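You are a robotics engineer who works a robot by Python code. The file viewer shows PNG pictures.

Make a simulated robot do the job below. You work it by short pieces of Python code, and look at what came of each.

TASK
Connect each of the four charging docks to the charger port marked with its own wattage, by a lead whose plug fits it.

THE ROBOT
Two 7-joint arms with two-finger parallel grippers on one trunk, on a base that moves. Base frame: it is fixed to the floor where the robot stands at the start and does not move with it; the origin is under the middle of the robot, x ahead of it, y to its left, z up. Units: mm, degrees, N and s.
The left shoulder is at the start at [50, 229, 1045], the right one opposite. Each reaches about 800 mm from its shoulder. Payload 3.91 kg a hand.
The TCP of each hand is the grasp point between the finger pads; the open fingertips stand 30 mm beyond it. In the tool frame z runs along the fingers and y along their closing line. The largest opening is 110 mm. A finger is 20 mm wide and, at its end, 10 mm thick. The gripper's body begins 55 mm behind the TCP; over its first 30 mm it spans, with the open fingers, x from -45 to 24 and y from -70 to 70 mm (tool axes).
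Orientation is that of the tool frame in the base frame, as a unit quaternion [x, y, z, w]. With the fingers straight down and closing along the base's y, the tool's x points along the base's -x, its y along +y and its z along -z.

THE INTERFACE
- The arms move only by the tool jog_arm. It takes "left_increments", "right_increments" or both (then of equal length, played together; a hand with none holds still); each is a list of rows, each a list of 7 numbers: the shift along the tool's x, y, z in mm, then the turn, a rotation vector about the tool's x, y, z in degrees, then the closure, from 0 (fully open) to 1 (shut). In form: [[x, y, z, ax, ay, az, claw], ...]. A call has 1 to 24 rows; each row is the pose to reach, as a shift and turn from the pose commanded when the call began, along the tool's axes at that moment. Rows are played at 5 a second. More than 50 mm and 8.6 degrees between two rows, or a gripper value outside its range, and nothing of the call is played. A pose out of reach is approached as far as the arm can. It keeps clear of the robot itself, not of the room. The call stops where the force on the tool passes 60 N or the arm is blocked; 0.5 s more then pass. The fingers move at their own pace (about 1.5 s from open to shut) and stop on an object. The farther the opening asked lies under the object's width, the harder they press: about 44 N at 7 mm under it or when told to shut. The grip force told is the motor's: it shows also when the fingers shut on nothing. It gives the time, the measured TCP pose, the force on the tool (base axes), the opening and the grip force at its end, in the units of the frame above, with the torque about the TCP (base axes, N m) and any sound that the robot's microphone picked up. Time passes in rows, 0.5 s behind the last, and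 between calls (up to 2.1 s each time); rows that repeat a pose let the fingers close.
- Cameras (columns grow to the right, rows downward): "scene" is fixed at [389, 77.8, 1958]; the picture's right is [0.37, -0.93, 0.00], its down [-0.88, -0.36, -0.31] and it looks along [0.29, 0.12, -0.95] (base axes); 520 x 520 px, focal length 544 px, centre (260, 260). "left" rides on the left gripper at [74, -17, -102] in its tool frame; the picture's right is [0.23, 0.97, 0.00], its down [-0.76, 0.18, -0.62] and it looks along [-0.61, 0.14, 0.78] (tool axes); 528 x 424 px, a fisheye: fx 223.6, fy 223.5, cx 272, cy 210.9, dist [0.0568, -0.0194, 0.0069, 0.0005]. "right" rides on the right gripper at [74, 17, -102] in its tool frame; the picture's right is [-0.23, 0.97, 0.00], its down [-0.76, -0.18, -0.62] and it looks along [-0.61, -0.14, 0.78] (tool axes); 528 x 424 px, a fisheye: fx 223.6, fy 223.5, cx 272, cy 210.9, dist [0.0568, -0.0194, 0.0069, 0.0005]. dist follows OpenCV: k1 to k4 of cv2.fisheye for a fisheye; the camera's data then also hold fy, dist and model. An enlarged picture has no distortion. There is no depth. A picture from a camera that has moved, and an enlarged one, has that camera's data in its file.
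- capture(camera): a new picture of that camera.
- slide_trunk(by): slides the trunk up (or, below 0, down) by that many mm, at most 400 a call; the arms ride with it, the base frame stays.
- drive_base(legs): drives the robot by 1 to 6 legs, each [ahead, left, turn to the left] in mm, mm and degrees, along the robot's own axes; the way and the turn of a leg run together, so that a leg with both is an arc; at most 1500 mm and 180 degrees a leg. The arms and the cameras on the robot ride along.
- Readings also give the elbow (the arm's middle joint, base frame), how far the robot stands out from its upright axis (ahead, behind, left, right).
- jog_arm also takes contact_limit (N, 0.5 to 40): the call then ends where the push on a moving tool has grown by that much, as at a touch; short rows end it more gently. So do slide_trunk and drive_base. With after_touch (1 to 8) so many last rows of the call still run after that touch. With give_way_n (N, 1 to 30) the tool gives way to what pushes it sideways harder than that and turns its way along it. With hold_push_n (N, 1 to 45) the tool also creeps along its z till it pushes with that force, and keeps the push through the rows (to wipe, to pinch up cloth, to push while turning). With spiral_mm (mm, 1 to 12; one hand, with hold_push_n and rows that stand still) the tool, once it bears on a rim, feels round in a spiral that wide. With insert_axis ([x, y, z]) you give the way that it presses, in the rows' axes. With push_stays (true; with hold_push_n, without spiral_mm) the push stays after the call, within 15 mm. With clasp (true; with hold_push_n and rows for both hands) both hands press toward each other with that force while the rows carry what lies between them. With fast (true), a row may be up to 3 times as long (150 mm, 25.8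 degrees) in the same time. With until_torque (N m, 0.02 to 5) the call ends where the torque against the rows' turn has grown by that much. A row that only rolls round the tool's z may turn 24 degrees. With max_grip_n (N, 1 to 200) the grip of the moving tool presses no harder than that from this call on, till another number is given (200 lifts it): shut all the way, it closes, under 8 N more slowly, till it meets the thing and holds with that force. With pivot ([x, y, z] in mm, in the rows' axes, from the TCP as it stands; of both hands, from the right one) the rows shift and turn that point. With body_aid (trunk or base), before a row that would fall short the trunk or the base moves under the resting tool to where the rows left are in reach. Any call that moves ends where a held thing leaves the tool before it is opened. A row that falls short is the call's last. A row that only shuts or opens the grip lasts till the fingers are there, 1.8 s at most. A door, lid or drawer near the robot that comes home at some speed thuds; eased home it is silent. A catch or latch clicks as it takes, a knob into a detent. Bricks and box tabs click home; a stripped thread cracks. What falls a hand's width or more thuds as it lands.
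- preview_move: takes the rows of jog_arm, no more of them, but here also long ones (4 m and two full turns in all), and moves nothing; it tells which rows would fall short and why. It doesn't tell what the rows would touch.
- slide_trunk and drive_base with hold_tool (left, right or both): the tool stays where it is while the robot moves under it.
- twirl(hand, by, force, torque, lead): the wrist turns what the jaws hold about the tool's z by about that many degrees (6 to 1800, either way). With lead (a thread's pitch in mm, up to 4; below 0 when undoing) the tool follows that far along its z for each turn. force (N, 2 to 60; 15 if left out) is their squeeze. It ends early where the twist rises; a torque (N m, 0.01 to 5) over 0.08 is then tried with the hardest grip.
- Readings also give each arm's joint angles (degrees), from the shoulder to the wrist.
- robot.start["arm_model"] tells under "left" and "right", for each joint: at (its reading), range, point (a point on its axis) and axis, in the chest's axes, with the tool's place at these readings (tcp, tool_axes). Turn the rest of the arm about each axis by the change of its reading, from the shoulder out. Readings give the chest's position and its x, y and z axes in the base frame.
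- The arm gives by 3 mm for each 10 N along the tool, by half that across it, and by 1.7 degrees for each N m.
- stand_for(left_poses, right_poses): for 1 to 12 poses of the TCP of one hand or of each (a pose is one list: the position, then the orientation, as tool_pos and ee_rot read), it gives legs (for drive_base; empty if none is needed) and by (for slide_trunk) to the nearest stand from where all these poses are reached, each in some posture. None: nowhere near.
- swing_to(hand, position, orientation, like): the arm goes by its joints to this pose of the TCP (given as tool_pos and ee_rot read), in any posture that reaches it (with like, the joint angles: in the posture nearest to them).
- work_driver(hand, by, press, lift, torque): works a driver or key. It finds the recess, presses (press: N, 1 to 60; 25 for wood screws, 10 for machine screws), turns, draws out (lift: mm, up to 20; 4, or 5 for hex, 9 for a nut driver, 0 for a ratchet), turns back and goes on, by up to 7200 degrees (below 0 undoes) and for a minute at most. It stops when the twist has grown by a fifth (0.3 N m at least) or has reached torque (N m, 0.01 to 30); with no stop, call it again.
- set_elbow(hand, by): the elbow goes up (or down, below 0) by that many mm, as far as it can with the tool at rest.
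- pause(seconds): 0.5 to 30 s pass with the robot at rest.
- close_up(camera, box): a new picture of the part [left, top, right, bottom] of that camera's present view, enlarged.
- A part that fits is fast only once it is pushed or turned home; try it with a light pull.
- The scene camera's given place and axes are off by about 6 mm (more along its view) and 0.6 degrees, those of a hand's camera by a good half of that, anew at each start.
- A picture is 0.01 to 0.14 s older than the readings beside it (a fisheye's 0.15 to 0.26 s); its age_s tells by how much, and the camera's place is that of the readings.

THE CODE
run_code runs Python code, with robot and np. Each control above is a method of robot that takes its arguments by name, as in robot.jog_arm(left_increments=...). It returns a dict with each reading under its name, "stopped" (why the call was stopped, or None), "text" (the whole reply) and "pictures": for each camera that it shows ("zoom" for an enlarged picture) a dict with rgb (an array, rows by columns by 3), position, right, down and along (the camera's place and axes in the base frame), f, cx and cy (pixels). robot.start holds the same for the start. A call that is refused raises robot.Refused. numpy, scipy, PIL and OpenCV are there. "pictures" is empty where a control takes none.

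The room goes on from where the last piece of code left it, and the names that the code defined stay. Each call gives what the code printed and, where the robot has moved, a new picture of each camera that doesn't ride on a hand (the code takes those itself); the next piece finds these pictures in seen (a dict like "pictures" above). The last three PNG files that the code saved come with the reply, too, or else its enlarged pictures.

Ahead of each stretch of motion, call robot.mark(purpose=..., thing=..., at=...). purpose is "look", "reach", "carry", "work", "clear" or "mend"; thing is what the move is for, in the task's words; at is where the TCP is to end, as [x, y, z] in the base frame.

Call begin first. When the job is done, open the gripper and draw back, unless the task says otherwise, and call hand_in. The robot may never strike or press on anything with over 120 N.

Request:
begin()

```text
The code runs in /workdir/runs/start0.
time: 0.0
left_tool_pos: [396.5, 125.9, 1054.8]
left_ee_rot: [-0.001, 1.0, 0.0, 0.0]
left_ft_force: [-0.2, 0.3, 0.1]
left_wrist_torque: [-0.02, 0.01, 0.0]
left_opening: 109.8
left_grip_force: 0.1
left_joint angles: [102.6, 32.9, -68.0, 102.4, 108.1, -115.2, 75.8]
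left_elbow: [310.9, 380.8, 1110.0]
right_tool_pos: [394.6, -134.4, 997.9]
right_ee_rot: [0.0, 1.0, 0.0, 0.0]
right_ft_force: [1.2, -1.2, 0.6]
right_wrist_torque: [0.0, 0.0, -0.02]
right_opening: 110.2
right_grip_force: 0.0
right_joint angles: [90.9, 35.0, -63.4, 109.4, -79.6, 115.2, -103.1]
right_elbow: [314.3, -390.8, 1058.0]
trunk travel left (down, up): [-265.0, 238.0]
robot x, y, heading: [-0.7, -3.2, 0.1]
stands out: [442.0, 295.0, 450.0, 461.0]
chest position: [0.3, -0.4, 1045.0]
chest axes: [[1.0, 0.0, 0.0], [0.0, 1.0, 0.0], [0.0, 0.0, 1.0]]
at 0 s; pictures: scene
```

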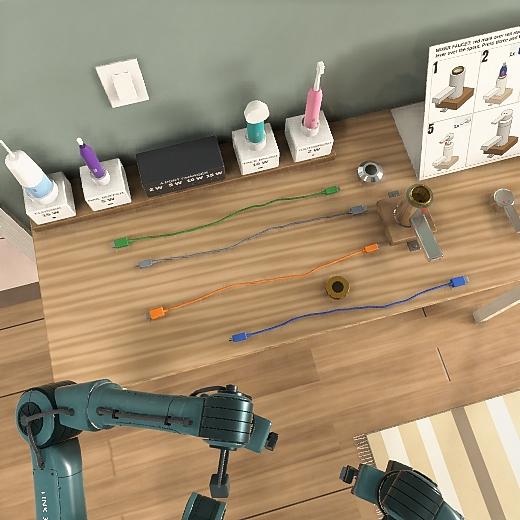

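```python
import json
from PIL import Image
print(robot.start.keys())
print(robot.start['text'])
print(robot.start['arm_model'])
p=robot.start['pictures']['scene']
print({k:v for k,v in p.items() if k!='rgb'})
def save(p,name):
    Image.fromarray(np.asarray(p['rgb']).astype(np.uint8)).save(name)
for i,b in enumerate([[0,120,140,260],[120,100,250,230],[220,50,350,180]]):
    r=robot.close_up(camera='scene',box=b)
    z=r['pictures']['zoom']; print({k:v for k,v in z.items() if k!='rgb'}, z['rgb'].shape)
    save(z,f'z{i}.png')
```

```text
dict_keys(['stopped', 'text', 'time', 'left_tool_pos', 'left_ee_rot', 'left_ft_force', 'left_wrist_torque', 'left_opening', 'left_grip_force', 'left_joint angles', 'left_elbow', 'right_tool_pos', 'right_ee_rot', 'right_ft_force', 'right_wrist_torque', 'right_opening', 'right_grip_force', 'right_joint angles', 'right_elbow', 'trunk travel left (down, up)', 'robot x, y, heading', 'stands out', 'chest position', 'chest axes', 'pictures', 'arm_model'])
time: 0.0
left_tool_pos: [396.5, 125.9, 1054.8]
left_ee_rot: [-0.001, 1.0, 0.0, 0.0]
left_ft_force: [-0.2, 0.3, 0.1]
left_wrist_torque: [-0.02, 0.01, 0.0]
left_opening: 109.8
left_grip_force: 0.1
left_joint angles: [102.6, 32.9, -68.0, 102.4, 108.1, -115.2, 75.8]
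left_elbow: [310.9, 380.8, 1110.0]
right_tool_pos: [394.6, -134.4, 997.9]
right_ee_rot: [0.0, 1.0, 0.0, 0.0]
right_ft_force: [1.2, -1.2, 0.6]
right_wrist_torque: [0.0, 0.0, -0.02]
right_opening: 110.2
right_grip_force: 0.0
right_joint angles: [90.9, 35.0, -63.4, 109.4, -79.6, 115.2, -103.1]
right_elbow: [314.3, -390.8, 1058.0]
trunk travel left (down, up): [-265.0, 238.0]
robot x, y, heading: [-0.7, -3.2, 0.1]
stands out: [442.0, 295.0, 450.0, 461.0]
chest position: [0.3, -0.4, 1045.0]
chest axes: [[1.0, 0.0, 0.0], [0.0, 1.0, 0.0], [0.0, 0.0, 1.0]]
{'left': {'at': [102.57, 32.93, -67.97, 102.43, 108.11, -115.17, 75.75], 'range': [[-66.0, 170.0], [-23.0, 147.0], [-147.0, 147.0], [2.0, 144.0], [-164.0, 164.0], [-115.0, 115.0], [-172.0, 172.0]], 'point': [[50.0, 164.6, 0.0], [50.0, 229.0, 0.0], [126.2, 279.6, 17.0], [312.2, 382.0, 66.2], [351.4, 305.0, 112.6], [397.2, 126.2, 199.4], [397.2, 126.2, 144.4]], 'axis': [[0.0, -1.0, 0.0], [-0.2177, 0.0, 0.976], [-0.8192, -0.5436, -0.1827], [0.4008, -0.3149, -0.8604], [-0.2242, 0.8768, -0.4253], [-0.9689, -0.2475, 0.0004], [0.0004, 0.0002, 1.0]], 'slides': [False, False, False, False, False, False, False], 'tcp': [397.1, 126.1, 9.4], 'tool_axes': [[-1.0, -0.0014, 0.0004], [-0.0014, 1.0, -0.0002], [-0.0004, -0.0002, -1.0]]}, 'right': {'at': [90.89, 35.04, -63.42, 109.41, -79.6, 115.16, -103.13], 'range': [[-66.0, 170.0], [-23.0, 147.0], [-147.0, 147.0], [2.0, 144.0], [-164.0, 164.0], [-115.0, 115.0], [-172.0, 172.0]], 'point': [[50.0, -164.6, 0.0], [50.0, -229.0, 0.0], [126.1, -282.4, 1.2], [313.9, -392.4, 13.1], [352.5, -313.7, 57.1], [394.4, -133.9, 143.9], [394.4, -133.9, 88.9]], 'axis': [[0.0, -1.0, 0.0], [0.0156, 0.0, -0.9999], [0.8186, -0.5742, 0.0127], [-0.2708, -0.3663, 0.8902], [0.2057, 0.8814, 0.4253], [-0.9738, 0.2273, 0.0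], [0.0, 0.0001, -1.0]], 'slides': [False, False, False, False, False, False, False], 'tcp': [394.4, -133.9, -46.1], 'tool_axes': [[-1.0, 0.0, 0.0], [0.0, 1.0, 0.0001], [0.0, 0.0001, -1.0]]}}
{'position': array([ 389. ,   77.8, 1958. ]), 'right': array([ 0.3743, -0.9273,  0.    ]), 'down': array([-0.8807, -0.3555, -0.313 ]), 'along': array([ 0.2902,  0.1171, -0.9498]), 'f': 544.1, 'cx': 260.0, 'cy': 260.0, 'age_s': 0.109}
{'position': array([ 389. ,   77.8, 1958. ]), 'right': array([ 0.3743, -0.9273,  0.    ]), 'down': array([-0.8807, -0.3555, -0.313 ]), 'along': array([ 0.2902,  0.1171, -0.9498]), 'f': 2021.0, 'cx': 965.7, 'cy': 520.0, 'age_s': 0.109} (520, 520, 3)
{'position': array([ 389. ,   77.8, 1958. ]), 'right': array([ 0.3743, -0.9273,  0.    ]), 'down': array([-0.8807, -0.3555, -0.313 ]), 'along': array([ 0.2902,  0.1171, -0.9498]), 'f': 2176.5, 'cx': 560.0, 'cy': 640.0, 'age_s': 0.109} (520, 520, 3)
{'position': array([ 389. ,   77.8, 1958. ]), 'right': array([ 0.3743, -0.9273,  0.    ]), 'down': array([-0.8807, -0.3555, -0.313 ]), 'along': array([ 0.2902,  0.1171, -0.9498]), 'f': 2176.5, 'cx': 160.0, 'cy': 840.0, 'age_s': 0.109} (520, 520, 3)
at 0 s; pictures: z0.png, z1.png, z2.png
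```

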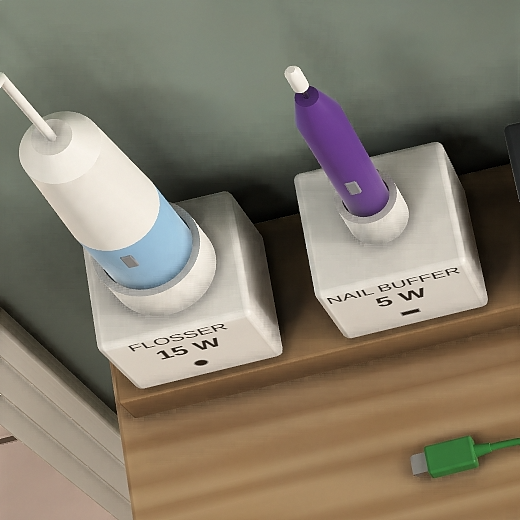

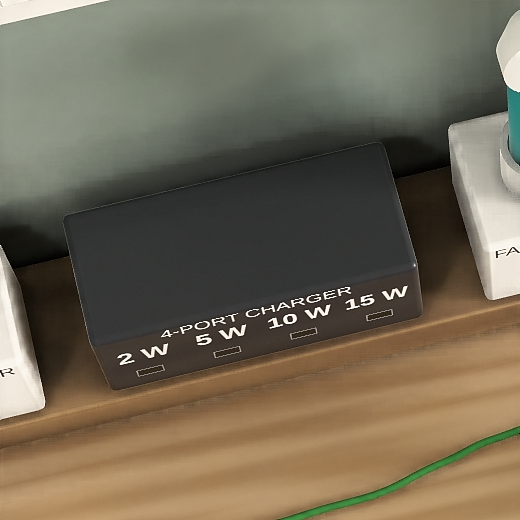

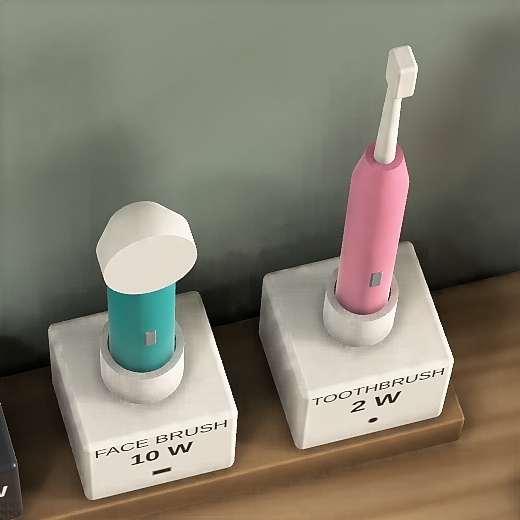

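```python
ends={'gL':(121,243),'gR':(331,190),'sL':(145,264),'sR':(359,210),'oL':(156,314),'oR':(372,248),'bL':(239,338),'bR':(460,282)}
Z={}
tiles=[]
for k,(u,v) in ends.items():
    r=robot.close_up(camera='scene',box=[u-22,v-22,u+22,v+22])
    z=r['pictures']['zoom']; Z[k]=z
    tiles.append(z['rgb'])
    print(k,z['f'],z['cx'],z['cy'])
Image.fromarray(np.vstack([np.hstack(tiles[0:2]),np.hstack(tiles[2:4])])).save('a.png')
Image.fromarray(np.vstack([np.hstack(tiles[4:6]),np.hstack(tiles[6:8])])).save('b.png')
r=robot.close_up(camera='scene',box=[80,120,480,400]);save(r['pictures']['zoom'],'c.png')
```

```text
gL 6430.4 1902.7 460.9
gR 6430.4 -579.1 1087.3
sL 6430.4 1619.1 212.7
sR 6430.4 -910.0 850.9
oL 6430.4 1489.1 -378.2
oR 6430.4 -1063.6 401.8
bL 6430.4 508.2 -661.8
bR 6430.4 -2103.6 0.0
at 0 s; pictures: a.png, b.png, c.png
```

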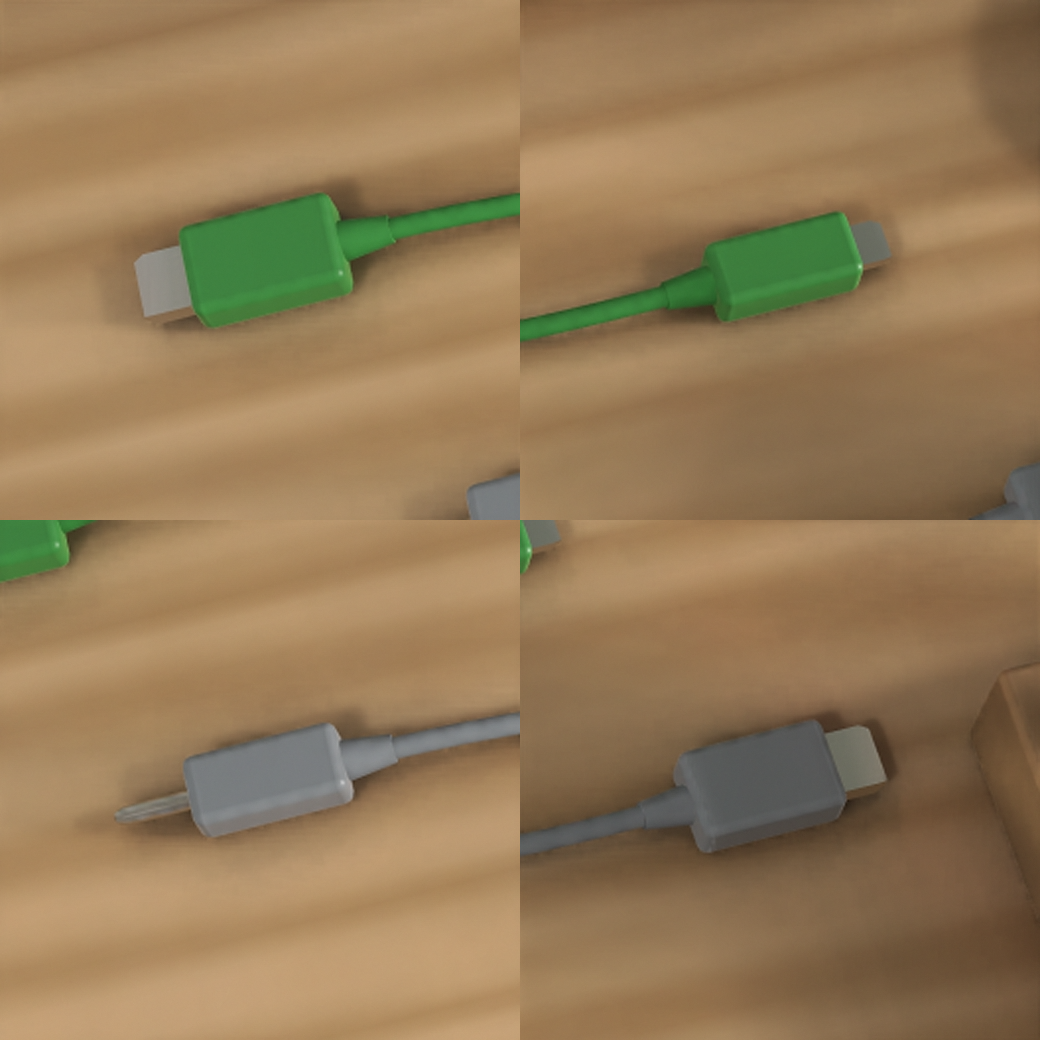

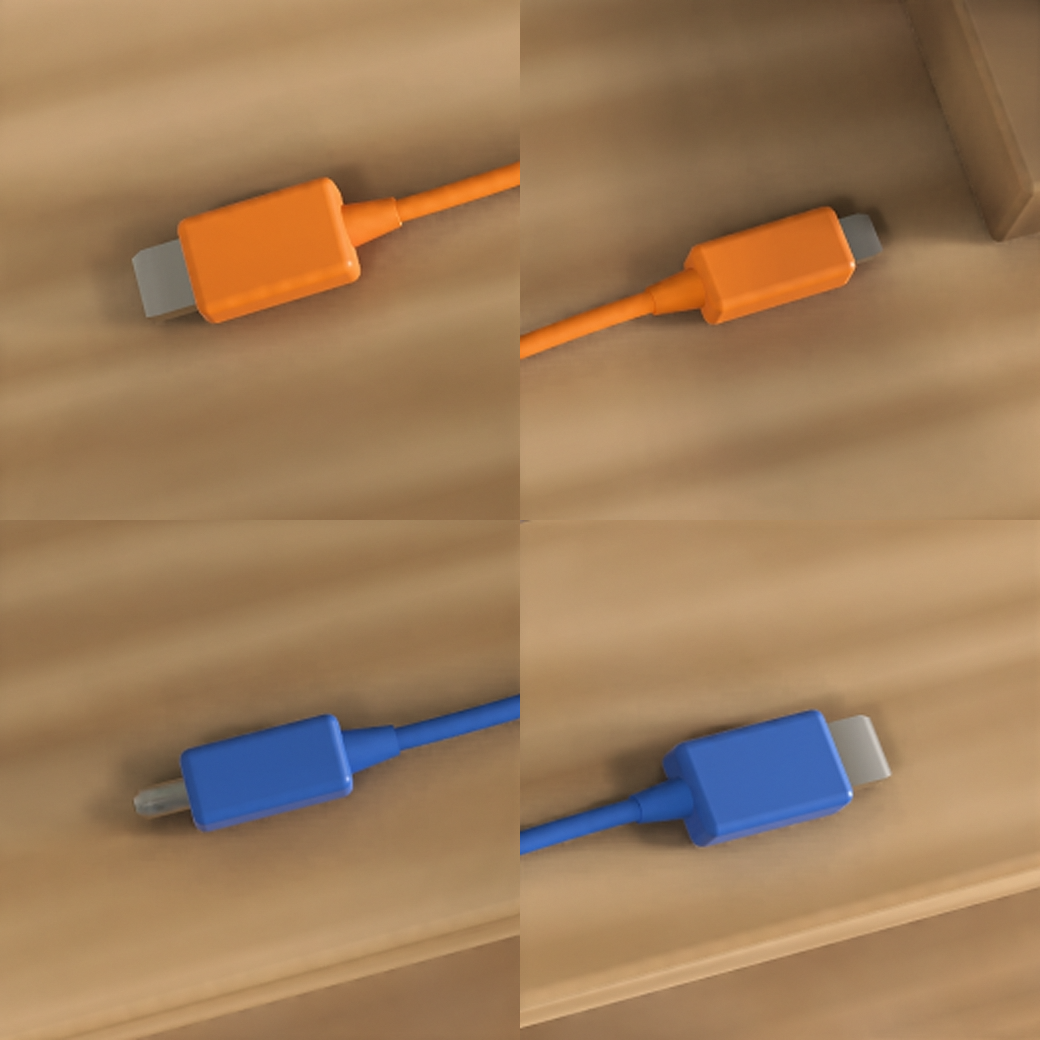

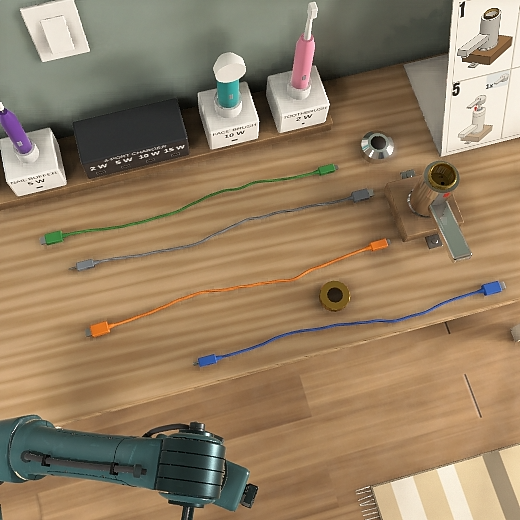

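```python
L0=robot.capture(camera='left')['pictures']['left']
R0=robot.capture(camera='right')['pictures']['right']
S0=robot.capture(camera='scene')['pictures']['scene']
for p in (L0,R0): print({k:v for k,v in p.items() if k!='rgb'})
Image.fromarray(L0['rgb']).resize((1056,848),Image.LANCZOS).save('l.png')
Image.fromarray(R0['rgb']).resize((1056,848),Image.LANCZOS).save('r.png')
```

```text
{'position': array([ 323.5,  109.7, 1156.5]), 'right': array([-0.2278,  0.9737,  0.0011]), 'down': array([0.7618, 0.1775, 0.623 ]), 'along': array([ 0.6064,  0.1427, -0.7822]), 'f': 223.6, 'cx': 272.0, 'cy': 210.9, 'fy': 223.5, 'dist': array([ 0.0568, -0.0194,  0.0069,  0.0005]), 'model': 'fisheye', 'age_s': 0.186}
{'position': array([ 319.7, -116.3, 1100.3]), 'right': array([2.268e-01, 9.739e-01, 3.000e-04]), 'down': array([ 0.7617, -0.1776,  0.6232]), 'along': array([ 0.607 , -0.1411, -0.7821]), 'f': 223.6, 'cx': 272.0, 'cy': 210.9, 'fy': 223.5, 'dist': array([ 0.0568, -0.0194,  0.0069,  0.0005]), 'model': 'fisheye', 'age_s': 0.229}
at 0 s; pictures: l.png, r.png
```

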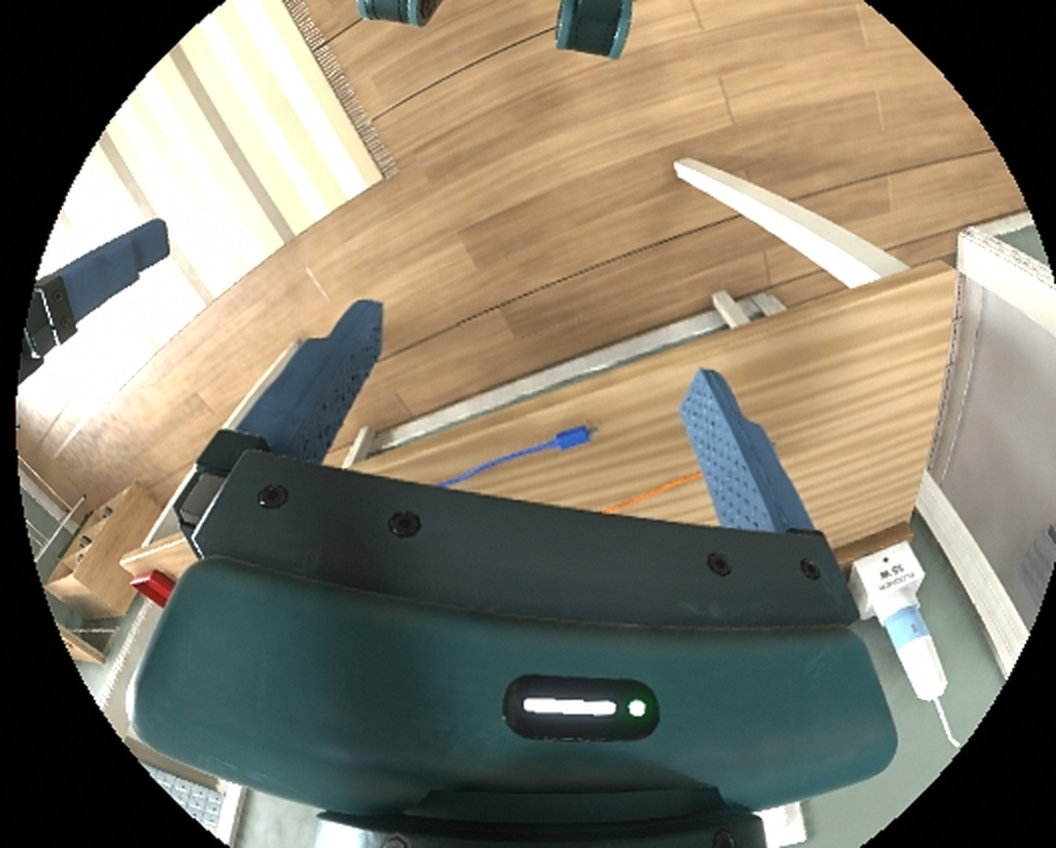

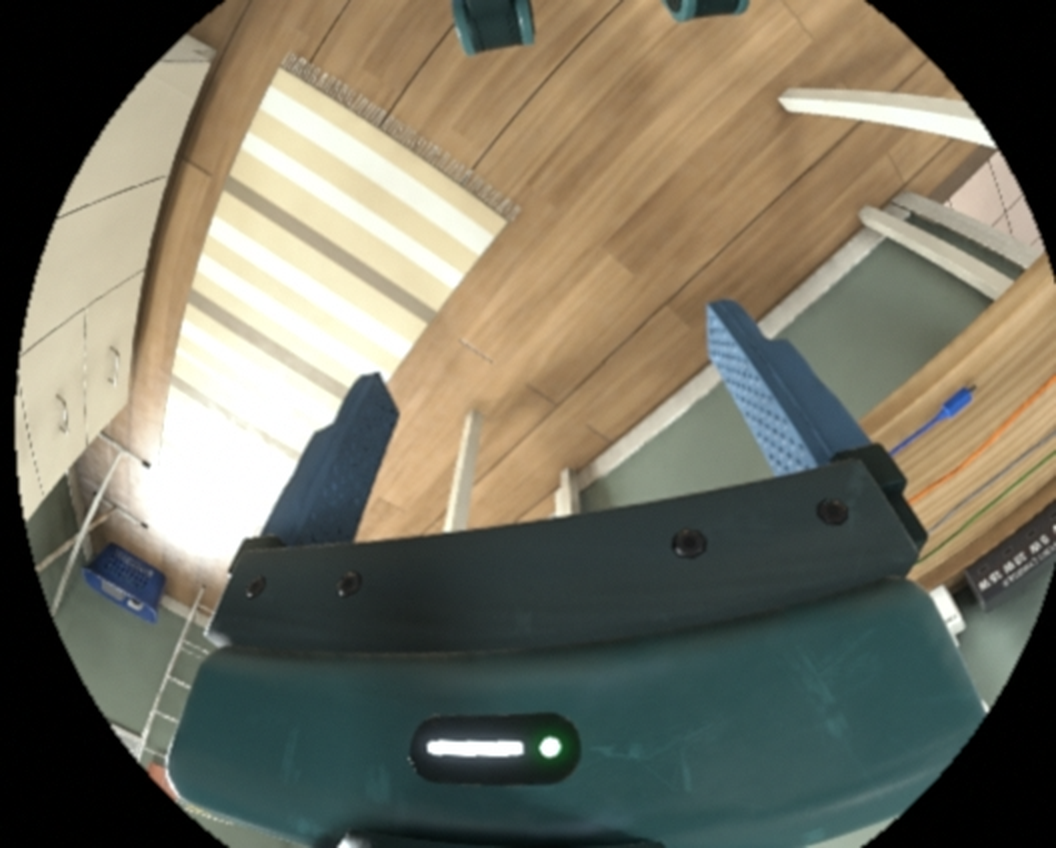

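```python
import cv2
from scipy.spatial.transform import Rotation as Rot, Slerp
from scipy.optimize import least_squares
np.set_printoptions(precision=2,suppress=True,linewidth=160)
def camR(p): 
    M=np.array([p['right'],p['down'],p['along']]).T
    U,_,Vt=np.linalg.svd(M); return U@Vt
def ray(p,u,v):
    if p.get('model')=='fisheye':
        x=(u-p['cx'])/p['f']; y=(v-p['cy'])/p['fy']; td=np.hypot(x,y); t=td; k=p['dist']
        for _ in range(20):
            t=t-(t*(1+k[0]*t**2+k[1]*t**4+k[2]*t**6+k[3]*t**8)-td)/(1+3*k[0]*t**2+5*k[1]*t**4+7*k[2]*t**6+9*k[3]*t**8)
        d=np.array([np.sin(t)*x/td,np.sin(t)*y/td,np.cos(t)])
    else:
        d=np.array([(u-p['cx'])/p['f'],(v-p['cy'])/p.get('fy',p['f']),1.]); d/=np.linalg.norm(d)
    return np.array(p['position'],float),camR(p)@d
def proj(p,X):
    d=camR(p).T@(np.array(X,float)-p['position'])
    if p.get('model')=='fisheye':
        r=np.hypot(d[0],d[1]); t=np.arctan2(r,d[2]); k=p['dist']
        td=t*(1+k[0]*t**2+k[1]*t**4+k[2]*t**6+k[3]*t**8)
        return np.array([p['cx']+p['f']*td*d[0]/r,p['cy']+p['fy']*td*d[1]/r])
    return np.array([p['cx']+p['f']*d[0]/d[2],p['cy']+p.get('fy',p['f'])*d[1]/d[2]])
def onz(p,u,v,z):
    o,d=ray(p,u,v); return o+d*(z-o[2])/d[2]
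def onplane(p,u,v,P,n):
    o,d=ray(p,u,v); n=np.array(n,float); return o+d*((np.array(P)-o)@n)/(d@n)
def tri(*rays):
    A=np.zeros((3,3));b=np.zeros(3)
    for o,d in rays:
        M=np.eye(3)-np.outer(d,d);A+=M;b+=M@o
    X=np.linalg.solve(A,b)
    return X,[float(np.linalg.norm(np.cross(X-o,d))) for o,d in rays]
def zoom(cam,u,v,h):
    return robot.close_up(camera=cam,box=[int(round(u-h)),int(round(v-h)),int(round(u+h)),int(round(v+h))])['pictures']['zoom']
print(tri(ray(S0,239.6,337.5),ray(L0,287,218.5),ray(R0,478.5,202)))
zl=zoom('left',287,218,36); zr=zoom('right',478,202,36); zl2=zoom('left',444,292,40); zr2=zoom('right',490,285,37)
for z in (zl,zr,zl2,zr2): print({k:v for k,v in z.items() if k!='rgb'}, z['rgb'].shape)
Image.fromarray(np.vstack([np.hstack([zl['rgb'],zr['rgb']]),np.hstack([zl2['rgb'],zr2['rgb']])])).save('a.png')
```

```text
(array([556.03, 188.49, 870.25]), [2.113360812135876, 1.8315865297062854, 3.192901449172381])
{'position': array([ 323.5,  109.7, 1156.5]), 'right': array([-0.23,  0.97,  0.  ]), 'down': array([0.76, 0.18, 0.62]), 'along': array([ 0.61,  0.14, -0.78]), 'f': 1602.8, 'cx': 152.7, 'cy': 210.7, 'age_s': 0.186} (528, 528, 3)
{'position': array([ 319.7, -116.3, 1100.3]), 'right': array([0.23, 0.97, 0.  ]), 'down': array([ 0.76, -0.18,  0.62]), 'along': array([ 0.61, -0.14, -0.78]), 'f': 662.9, 'cx': -606.5, 'cy': 306.5, 'age_s': 0.229} (528, 528, 3)
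{'position': array([ 323.5,  109.7, 1156.5]), 'right': array([-0.23,  0.97,  0.  ]), 'down': array([0.76, 0.18, 0.62]), 'along': array([ 0.61,  0.14, -0.78]), 'f': 642.4, 'cx': -425.9, 'cy': -75.1, 'age_s': 0.186} (528, 528, 3)
{'position': array([ 319.7, -116.3, 1100.3]), 'right': array([0.23, 0.97, 0.  ]), 'down': array([ 0.76, -0.18,  0.62]), 'along': array([ 0.61, -0.14, -0.78]), 'f': 272.6, 'cx': -56.8, 'cy': -56.8, 'age_s': 0.229} (528, 528, 3)
at 0 s; pictures: a.png
```

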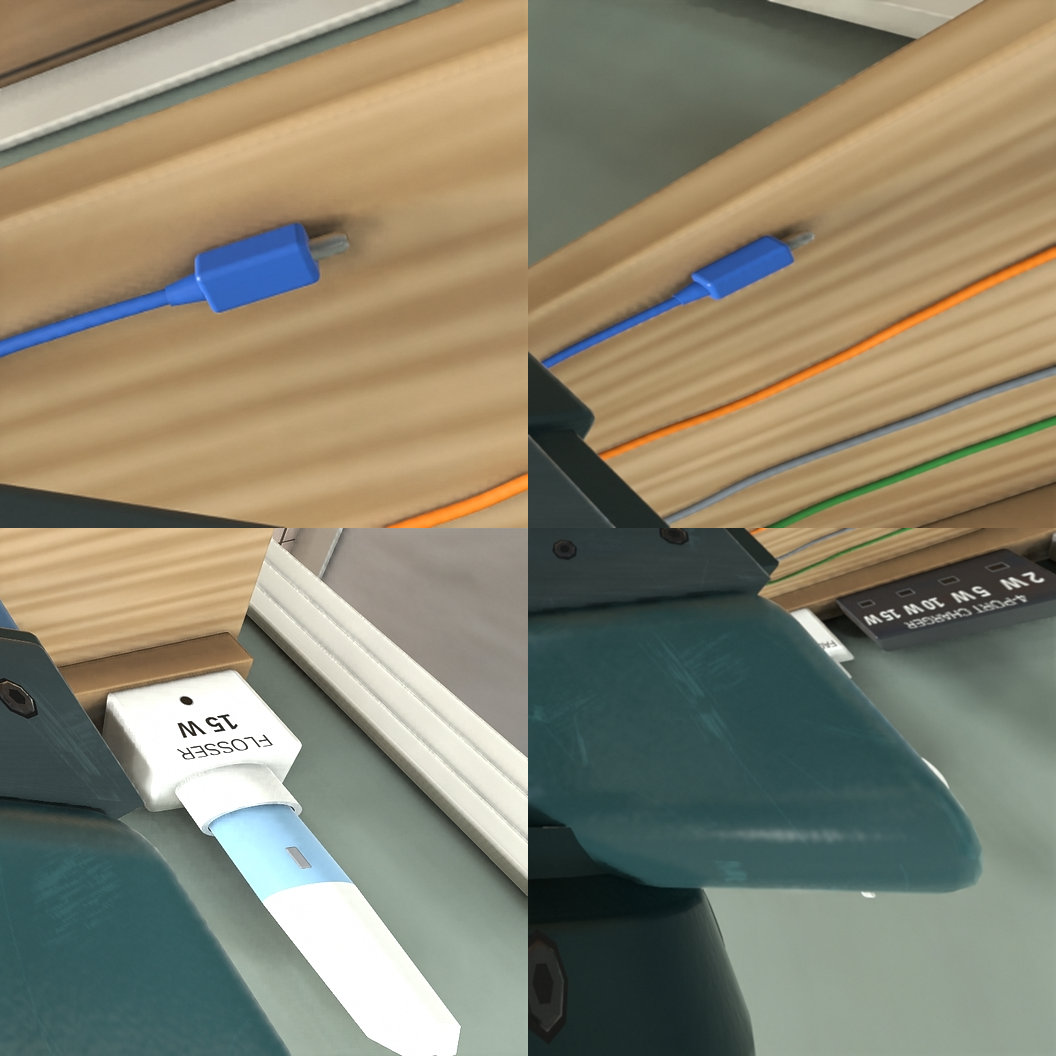

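```python
zs={}
for k,(u,v) in {'fl':(52,212),'nb':(109,198),'c1':(166,184),'c2':(202,175),'fb':(259,162),'tb':(313,149)}.items():
    zs[k]=zoom('scene',u,v,28)
t=[z['rgb'] for z in zs.values()]
Image.fromarray(np.vstack([np.hstack(t[0:3]),np.hstack(t[3:6])])).save('a.png')
zr3=zoom('right',503,283,24); print({k:v for k,v in zr3.items() if k!='rgb'})
save(zr3,'b.png')
print('barrel tip',tri(ray(Z['bL'],134,805-520),ray(zl,348,241),ray(zr,815-528,237)))
print('relief end',tri(ray(Z['bL'],398,738-520),ray(zl,167,297),ray(zr,678-528,298)))
```

```text
{'position': array([ 319.7, -116.3, 1100.3]), 'right': array([0.23, 0.97, 0.  ]), 'down': array([ 0.76, -0.18,  0.62]), 'along': array([ 0.61, -0.14, -0.78]), 'f': 285.4, 'cx': -84.3, 'cy': -84.3, 'age_s': 0.229}
barrel tip (array([542.52, 206.66, 871.67]), [2.2446202552131145, 0.8828026098768619, 2.5889039692926543])
relief end (array([569.77, 170.19, 869.28]), [1.6329618615449477, 1.505647375074344, 1.690670314088203])
at 0 s; pictures: a.png, b.png
```

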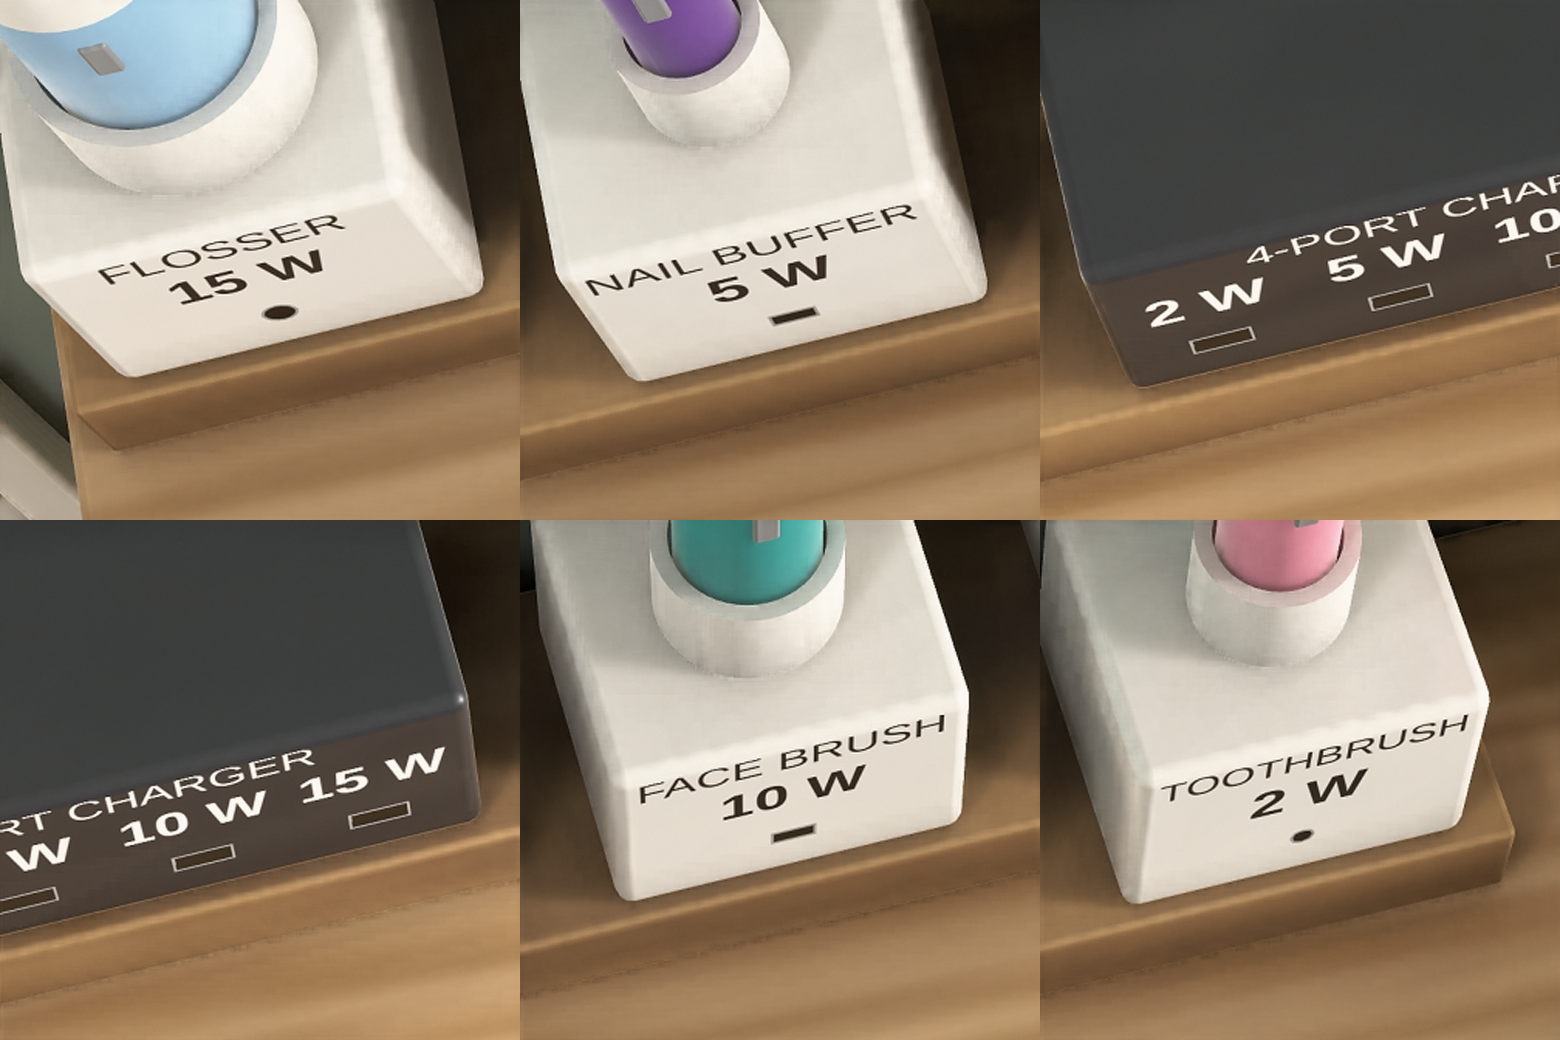

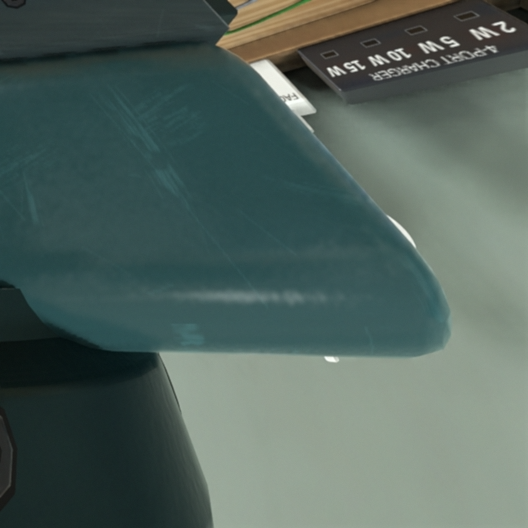

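```python
X,e=tri(ray(zs['fl'],280,313),ray(zl2,186.5,700-528)); print('fl',X,e)
print('p2',tri(ray(zs['c1'],1222-1040,340),ray(zr3,466,16.5)))
print('p5',tri(ray(zs['c1'],1400-1040,297),ray(zr3,416,30.5)))
print('p10',tri(ray(zs['c2'],203,858-520),ray(zr3,370.5,43)))
print('p15',tri(ray(zs['c2'],380,815-520),ray(zr3,329,54)))
print('shelf top corner',tri(ray(zs['fl'],79,414),ray(zl2,251,659-528)))
print('shelf bot corner',tri(ray(zs['fl'],117,450),ray(zl2,227,632-528)))
print('dock top corner',tri(ray(zs['fl'],24,278),ray(zl2,301,745-528)))
print('flosser top',tri(ray(S0,12,157),ray(L0,467,347)))
zsock=X[2]
sockpx={'fl':('fl',280,313),'nb':('nb',794-520,317),'p2':('c1',182,340),'p5':('c1',360,297),'p10':('c2',203,338),'p15':('c2',380,295),'fb':('fb',274,313),'tb':('tb',262,316)}
SK={k:onz(zs[a],u,v,zsock) for k,(a,u,v) in sockpx.items()}
for k in SK: print(k,SK[k])
d=SK['fl']-SK['tb']; print(np.degrees(np.arctan2(d[1],d[0])),np.linalg.norm(d))
plugpx={'gL':((139,288),(392,230)),'gR':((888-520,240),(665-520,297)),'sL':((115,817-520),(395,748-520)),'sR':((880-520,757-520),(641-520,815-520)),
'oL':((139,288),(400,211)),'oR':((878-520,234),(652-520,303)),'bL':((134,805-520),(398,738-520)),'bR':((882-520,745-520),(638-520,808-520))}
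PL={k:(onz(Z[k],*a,870),onz(Z[k],*b,870)) for k,(a,b) in plugpx.items()}
for k,(a,b) in PL.items(): print(k,a,b,np.degrees(np.arctan2(*(a-b)[[1,0]])),np.linalg.norm(a-b))
for n,uv in {'edge1':(150,386),'edge2':(519,280),'cornerL':(56,408),'backL':(34,232),'brass':(338,287),'cap':(371,173),'faucet':(405,220)}.items(): print(n,onz(S0,*uv,865))
```

```text
fl [638.02 639.9  905.39] [2.612920614684795, 2.6129206146846933]
p2 (array([771.03, 463.68, 906.21]), [2.889350880636389, 2.8893508806361523])
p5 (array([795.7 , 430.43, 906.52]), [2.641815348477703, 2.641815348477659])
p10 (array([820.56, 397.14, 906.55]), [2.509249076535932, 2.509249076536114])
p15 (array([845.81, 363.98, 906.04]), [2.2982811558161447, 2.2982811558158605])
shelf top corner (array([603.93, 679.78, 887.26]), [3.3015133814657633, 3.3015133814659077])
shelf bot corner (array([603.68, 680.26, 864.3 ]), [3.0281916218351963, 3.0281916218352087])
dock top corner (array([615.65, 673.63, 945.62]), [3.2361883423057667, 3.236188342305424])
flosser top (array([ 672.84,  670.1 , 1085.5 ]), [4.109132343041948, 4.1091323430417965])
fl [635.9  641.46 905.39]
nb [707.66 546.25 905.39]
p2 [768.96 465.65 905.39]
p5 [794.04 432.43 905.39]
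p10 [819.11 399.13 905.39]
p15 [844.4  365.74 905.39]
fb [905.46 285.07 905.39]
tb [976.89 190.26 905.39]
127.07999285678535 565.552053514585
gL [633.15 518.18 870.  ] [660.16 480.93 870.  ] 125.9494149732468 46.01734418145755
gR [941.55 110.6  870.  ] [915.05 145.13 870.  ] -52.496394710724424 43.528007711087135
sL [607.   453.48 870.  ] [637.24 412.96 870.  ] 126.73413560723098 50.56568644474303
sR [919.14  39.86 870.  ] [891.75  76.84 870.  ] -53.466798895152344 46.01636623748539
oL [522.36 382.41 870.  ] [551.49 346.46 870.  ] 129.01737647157526 46.27263374369363
oR [846.52 -13.02 870.  ] [818.86  20.43 870.  ] -50.42309987767926 43.404673918139494
bL [540.61 207.53 870.  ] [568.01 170.29 870.  ] 126.34256198272128 46.23752794912469
bR [ 845.31 -206.31  870.  ] [ 818.08 -169.61  870.  ] -53.425236649121636 45.691536249518485
edge1 [400.33 315.46 865.  ]
edge2 [ 884.78 -305.79  865.  ]
cornerL [294.29 466.57 865.  ]
backL [599.8  687.23 865.  ]
brass [728.89  39.93 865.  ]
cap [1005.41   59.33  865.  ]
faucet [925.29 -44.69 865.  ]
at 0 s; pictures: none, as the robot has not moved
```

```python
TH=37.08
def setframe(th,O_):
    global TH,ea,eb,ez,O,RT
    TH=th; ea=np.array([np.cos(np.radians(TH)),np.sin(np.radians(TH)),0]); eb=np.array([-ea[1],ea[0],0]); ez=np.array([0,0,1.]); O=np.array(O_,float); RT=np.array([ea,eb,ez]).T
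setframe(37.08,[806.6,415.7,0])
def toT(X): return RT.T@(np.array(X,float)-O)
def toW(T): return RT@np.array(T,float)+O
for k in SK: print(k,toT(SK[k]))
for k,(a,b) in PL.items(): print(k,toT(a),toT(b))
for n,uv in {'edge1':(150,386),'edge2':(519,280),'cornerL':(56,408),'backL':(34,232),'brass':(338,287),'cap':(371,173),'faucet':(405,220)}.items(): print(n,toT(onz(S0,*uv,865)))
print('robot',toT([0,0,0]), 'scenecam',toT(S0['position']))
def topmap(p,z=867,A=(150,-550),B=(500,-700),s=1.2,name='map.png'):
    bs=np.arange(B[0],B[1],-1/s); as_=np.arange(A[0],A[1],-1/s)
    BB,AA=np.meshgrid(bs,as_)
    W=AA[...,None]*ea+BB[...,None]*eb+O+ez*z
    d=(W-p['position'])@camR(p)
    u=p['cx']+p['f']*d[...,0]/d[...,2]-.5; v=p['cy']+p['f']*d[...,1]/d[...,2]-.5
    im=cv2.remap(p['rgb'],u.astype(np.float32),v.astype(np.float32),cv2.INTER_CUBIC)
    for b in range(int(np.ceil(B[1]/100))*100,B[0]+1,100):
        x=int((B[0]-b)*s); cv2.line(im,(x,0),(x,im.shape[0]),(255,255,255),1); cv2.putText(im,str(b),(x+2,12),0,.45,(255,255,0),1)
    for a in range(int(np.ceil(A[1]/100))*100,A[0]+1,100):
        y=int((A[0]-a)*s); cv2.line(im,(0,y),(im.shape[1],y),(255,255,255),1); cv2.putText(im,str(a),(2,y-2),0,.45,(255,255,0),1)
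    Image.fromarray(im).save(name); return im
topmap(S0);
```

```text
fl [ -0.07 283.03 905.39]
nb [ -0.22 163.81 905.39]
p2 [  0.08  62.55 905.39]
p5 [  0.07  20.93 905.39]
p10 [ -0.01 -20.76 905.39]
p15 [  0.04 -62.65 905.39]
fb [   0.11 -163.82  905.39]
tb [  -0.07 -282.52  905.39]
gL [-76.59 186.34 870.  ] [-77.5  140.33 870.  ]
gR [ -76.29 -324.77  870.  ] [ -76.61 -281.24  870.  ]
sL [-136.46  150.49  870.  ] [-136.77   99.92  870.  ]
sR [-136.82 -367.7   870.  ] [-136.38 -321.68  870.  ]
oL [-246.83  144.82  870.  ] [-245.27   98.58  870.  ]
oR [-226.64 -366.1   870.  ] [-228.53 -322.74  870.  ]
bL [-337.72   -5.7   870.  ] [-338.31  -51.93  870.  ]
bR [-344.14 -519.57  870.  ] [-343.74 -473.88  870.  ]
edge1 [-384.56  164.98  865.  ]
edge2 [-372.64 -622.73  865.  ]
cornerL [-378.05  349.47  865.  ]
backL [ -1.27 341.31 865.  ]
brass [-288.56 -252.94  865.  ]
cap [ -56.26 -404.18  865.  ]
faucet [-182.89 -438.86  865.  ]
robot [-894.14  154.68    0.  ] scenecam [-536.89  -17.79 1958.  ]
at 0 s; pictures: map.png
```

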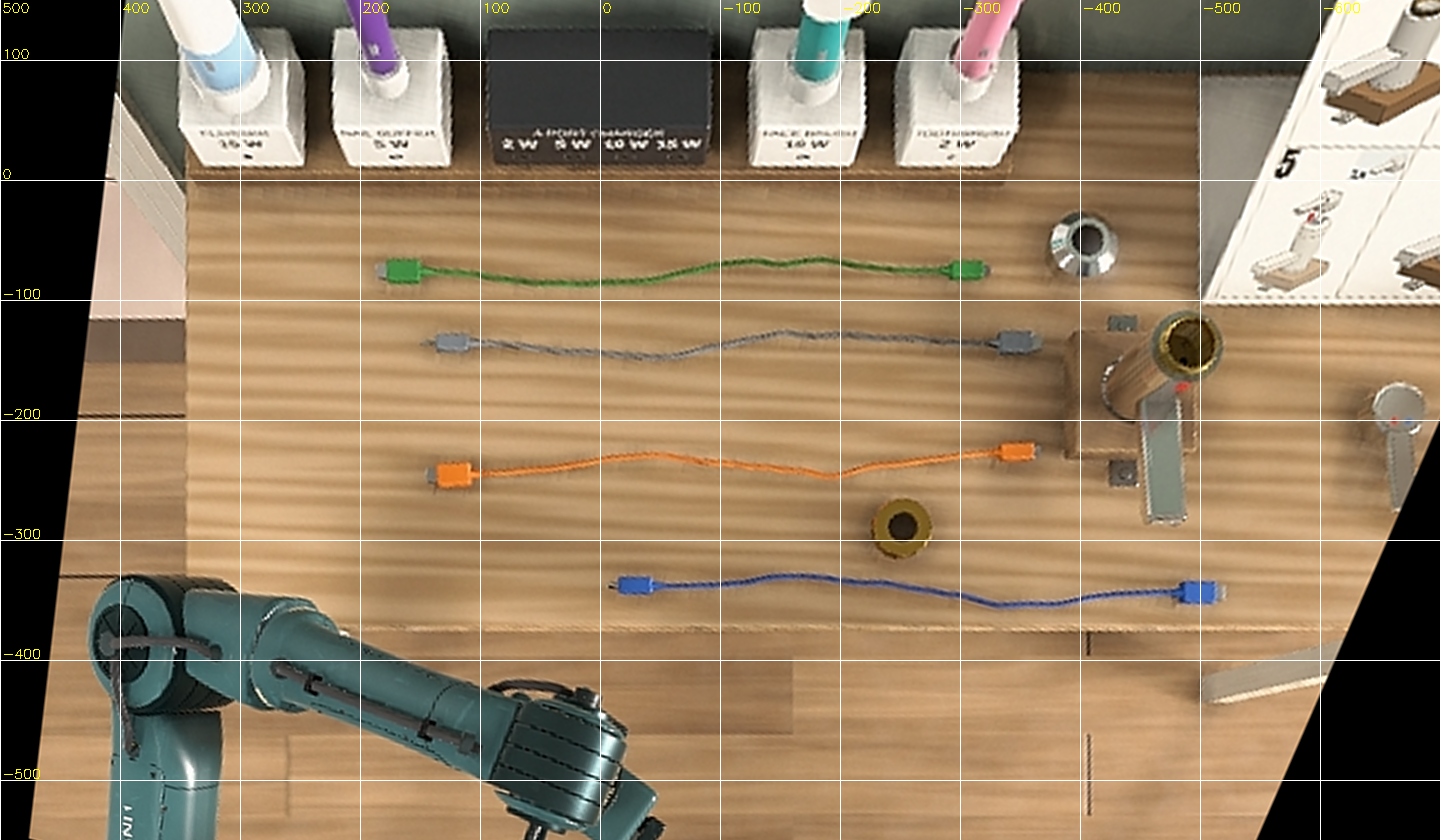

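```python
print('legL',toT(onz(L0,341,83,0)),toT(onz(R0,392,50,0)))
print('legR',toT(onz(S0,474,318,0)),toT(onz(R0,236,207,0)))
for uv in [(296,28),(200,12)]: print('wheel',onz(L0,*uv,60))
for uv in [(247,26),(355,9)]: print('wheel',onz(R0,*uv,60))
TILT=27.
def Rtool(yaw,t=None):
    t=np.radians(TILT if t is None else t); y=np.radians(yaw)
    d=ea*np.cos(y)+eb*np.sin(y)
    z=d*np.sin(t)-ez*np.cos(t); x=-(d*np.cos(t)+ez*np.sin(t))
    return np.array([x,np.cross(z,x),z]).T
def poseF(F,yaw,t=None):
    R=Rtool(yaw,t); return toW(F)-30*R[:,2],R
def pl(P): return list(map(float,P[0]))+list(map(float,Rot.from_matrix(P[1]).as_quat()))
rp=[pl(poseF(F,y)) for F,y in [((-136,-345,870),-90),((-13,62,905),0),((-77,-305,870),-90),((-13,-164,905),0),((-136,125,870),90),((-13,-283,905),0),((-228,-345,870),-90),((-13,164,905),0),((-246,120,870),90),((-344,-497,870),-90)]]
lp=[pl(poseF(F,y)) for F,y in [((-77,165,870),90),((-13,-21,905),0),((-338,-28,870),90),((-13,283,905),0)]]
r=robot.stand_for(left_poses=lp,right_poses=rp); print(r)
def legs_end(legs):
    x=np.zeros(2);h=0
    for a,l,t in legs:
        c,s=np.cos(np.radians(h)),np.sin(np.radians(h)); x=x+np.array([c*a-s*l,s*a+c*l]); h+=t
    return toT([x[0],x[1],0]),h-TH
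for A in (100,200,300,400):
    r=robot.stand_for(left_poses=[pl(poseF((A,129,1200),0,90))],right_poses=[pl(poseF((A,-329,1200),0,90))]); print(A,r['text'])
```

```text
legL [-329.82  316.27    0.  ] [-334.22  303.44    0.  ]
legR [-333.83 -883.95    0.  ] [-340.46 -924.17    0.  ]
wheel [166.32 180.61  60.  ]
wheel [ 167.94 -246.87   60.  ]
wheel [ 161.6  -184.14   60.  ]
wheel [162.01 274.21  60.  ]
{'stopped': None, 'text': 'legs: None\nby: None', 'legs': None, 'by': None, 'pictures': {}}
100 legs: [[375.0, 75.0, 0.0], [0.0, 0.0, 15.0]]
by: 100.0
200 legs: [[450.0, 0.0, 0.0], [0.0, 0.0, 30.0]]
by: 100.0
300 legs: None
by: None
400 legs: None
by: None
at 0 s; pictures: scene
```

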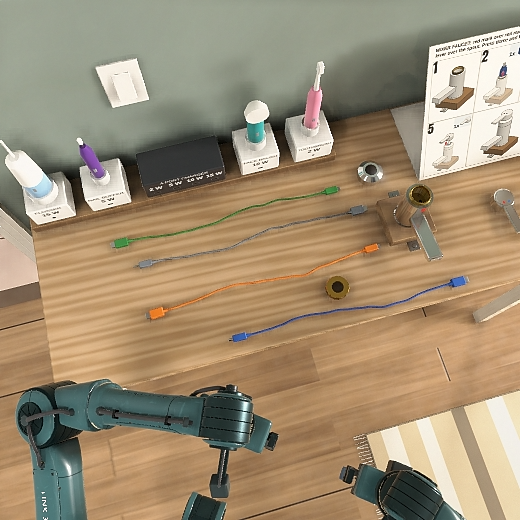

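```python
AM=robot.start['arm_model']
def fk(hand,q):
    m=AM[hand]; R=np.eye(3); t=np.zeros(3); pts=[]
    for i in range(7):
        p=np.array(m['point'][i]); a=np.array(m['axis'][i]); a=a/np.linalg.norm(a)
        pts.append(R@p+t)
        Ri=cv2.Rodrigues(a*np.radians(q[i]-m['at'][i]))[0]
        t=t+R@(p-Ri@p); R=R@Ri
    return R@np.array(m['tcp'])+t,R@np.array(m['tool_axes']).T,np.array(pts)
def ik(hand,P,chest,q0,elz=None):
    cp,cR=chest; p=cR.T@(P[0]-cp); R=cR.T@P[1]; rg=np.array(AM[hand]['range']); q0=np.clip(q0,rg[:,0]+.1,rg[:,1]-.1)
    def f(q):
        a,b,pts=fk(hand,q); r=[a-p,Rot.from_matrix(R.T@b).as_rotvec()*200,(q-q0)*0.01]
        if elz is not None: r.append([(pts[3][2]+cp[2]-elz)*0.02])
        return np.concatenate(r)
    s=least_squares(f,q0,bounds=(rg[:,0],rg[:,1]),max_nfev=60)
    return s.x,np.linalg.norm(s.fun[:6]),toT(cR@fk(hand,s.x)[2][3]+cp)
def chestT(A,B,z,h=0): return toW([A,B,z]),RT@Rot.from_euler('z',h,degrees=True).as_matrix()
def chain(hand,lst,ch,elz=1130):
    q=np.array(AM[hand]['at']); prev=((-200,130 if hand=='left' else -130,1000),0)
    for n,F,y in lst:
        k=max(1,int(abs(y-prev[1])/45))
        for s in np.linspace(0,1,k+1)[1:]:
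            q,e,el=ik(hand,poseF(np.array(prev[0])*(1-s)+np.array(F)*s,prev[1]*(1-s)+y*s),ch,q,elz)
            if e>1 and s<1: print('   mid',round(s,2),q.round(),round(e,1))
        print(hand,n,q.round(),round(e,1),el.round()); prev=(F,y)
ch=chestT(-585,-30,1190)
chain('right',[('sA',(-136,-345,870),-90),('p2',(-13,62,905),0),('gC',(-77,-305,870),-90),('fb',(-13,-164,905),0),('pin',(-136,125,870),-270),('m',(-250,-50,950),-135),('tb',(-13,-283,905),0),('oC',(-228,-345,870),-90),('nb',(-13,164,905),0),('oA',(-246,120,870),-270),('p5',(-13,21,905),0),('bA',(-344,-497,870),-90),('p15',(-13,-62,905),0)],ch)
chain('left',[('sA',(-136,-345,870),-90),('p2',(-13,62,905),0),('gA',(-77,165,870),90),('p10',(-13,-21,905),0),('oC',(-228,-345,870),-90),('nb',(-13,164,905),0),('oA',(-246,120,870),90),('p5',(-13,21,905),0),('bar',(-338,-28,870),90),('fl',(-13,283,905),0)],ch)
```

```text
right sA [  74.   48.  -92.  101. -119.  101.  -35.] 0.0 [-320. -475. 1128.]
right p2 [  79.   -5.  -91.   64. -126.   76. -106.] 0.0 [-234. -212. 1131.]
right gC [  77.   35.  -93.   85. -117.  100.  -39.] 0.0 [-277. -421. 1129.]
right fb [  77.   34.  -89.   95. -126.   73. -114.] 0.0 [-274. -416. 1131.]
   mid 0.5 [  79.  -23.  -90.   14. -101.  106.   -8.] 10.2
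   mid 0.67 [ 78. -23. -89.   9. -83. 102.  33.] 7.8
right pin [ 79.   3. -99.  76. -90.  52. 162.] 0.0 [-230. -253. 1130.]
right m [ 79.   7. -85.  91. -83. 114.  43.] 0.0 [-230. -275. 1131.]
right tb [  73.   51.  -83.   98. -122.   67. -128.] 0.0 [-332. -487. 1131.]
right oC [  71.   57.  -93.  122. -120.  104.  -23.] 0.0 [-360. -508. 1129.]
right nb [  78.  -23.  -90.   42. -127.   71. -110.] 16.3 [-264. -119. 1131.]
   mid 0.17 [  77.  -23.  -90.   48. -127.   87.  -64.] 54.8
   mid 0.33 [  78.  -23.  -90.   46. -112.   95.  -23.] 79.7
   mid 0.5 [ 79. -23. -90.  39. -93.  97.  18.] 67.9
   mid 0.67 [ 77. -23. -90.  32. -79.  94.  56.] 17.6
right oA [ 117.  -17. -139.  101.  -52.    7.  172.] 0.2 [-268. -155. 1310.]
   mid 0.5 [ 78. -23. -90.  32. -95. 105.  11.] 25.3
   mid 0.67 [  78.  -23.  -90.   38. -114.  104.  -30.] 18.8
right p5 [  79.    3.  -91.   73. -126.   77. -105.] 0.0 [-230. -254. 1131.]
right bA [ 120.  104. -147.  136. -136.   94.  -50.] 0.0 [-583. -562. 1143.]
right p15 [  79.   18.  -91.   86. -126.   76. -107.] 0.0 [-239. -333. 1131.]
left sA [ 72. -23. -90.  46.  83. -54. -23.] 27.3 [-272.   59. 1102.]
left p2 [ 78.  27. -90.  92.  54. -74.  70.] 0.0 [-257.  324. 1130.]
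left gA [  78.   23.  -95.   80.   67. -102.  148.] 0.0 [-249.  304. 1129.]
left p10 [ 79.  14. -91.  83.  54. -76.  74.] 0.0 [-235.  252. 1131.]
left oC [ 68. -23. -90.  61.  71. -59.  -7.] 6.7 [-278.   59. 1085.]
left nb [ 76.  43. -87.  97.  56. -70.  60.] 0.0 [-302.  396. 1131.]
left oA [  65.   28.  -88.  114.   65. -115.  172.] 16.9 [-278.  328. 1072.]
left p5 [ 79.  21. -91.  88.  54. -75.  72.] 0.0 [-244.  290. 1131.]
left bar [  58.    3.  -88.  101.   65. -115.  172.] 81.2 [-270.  195. 1028.]
left fl [ 71.  58. -80.  96.  61. -64.  43.] 0.0 [-361.  450. 1133.]
at 0 s; pictures: none, as the robot has not moved
```

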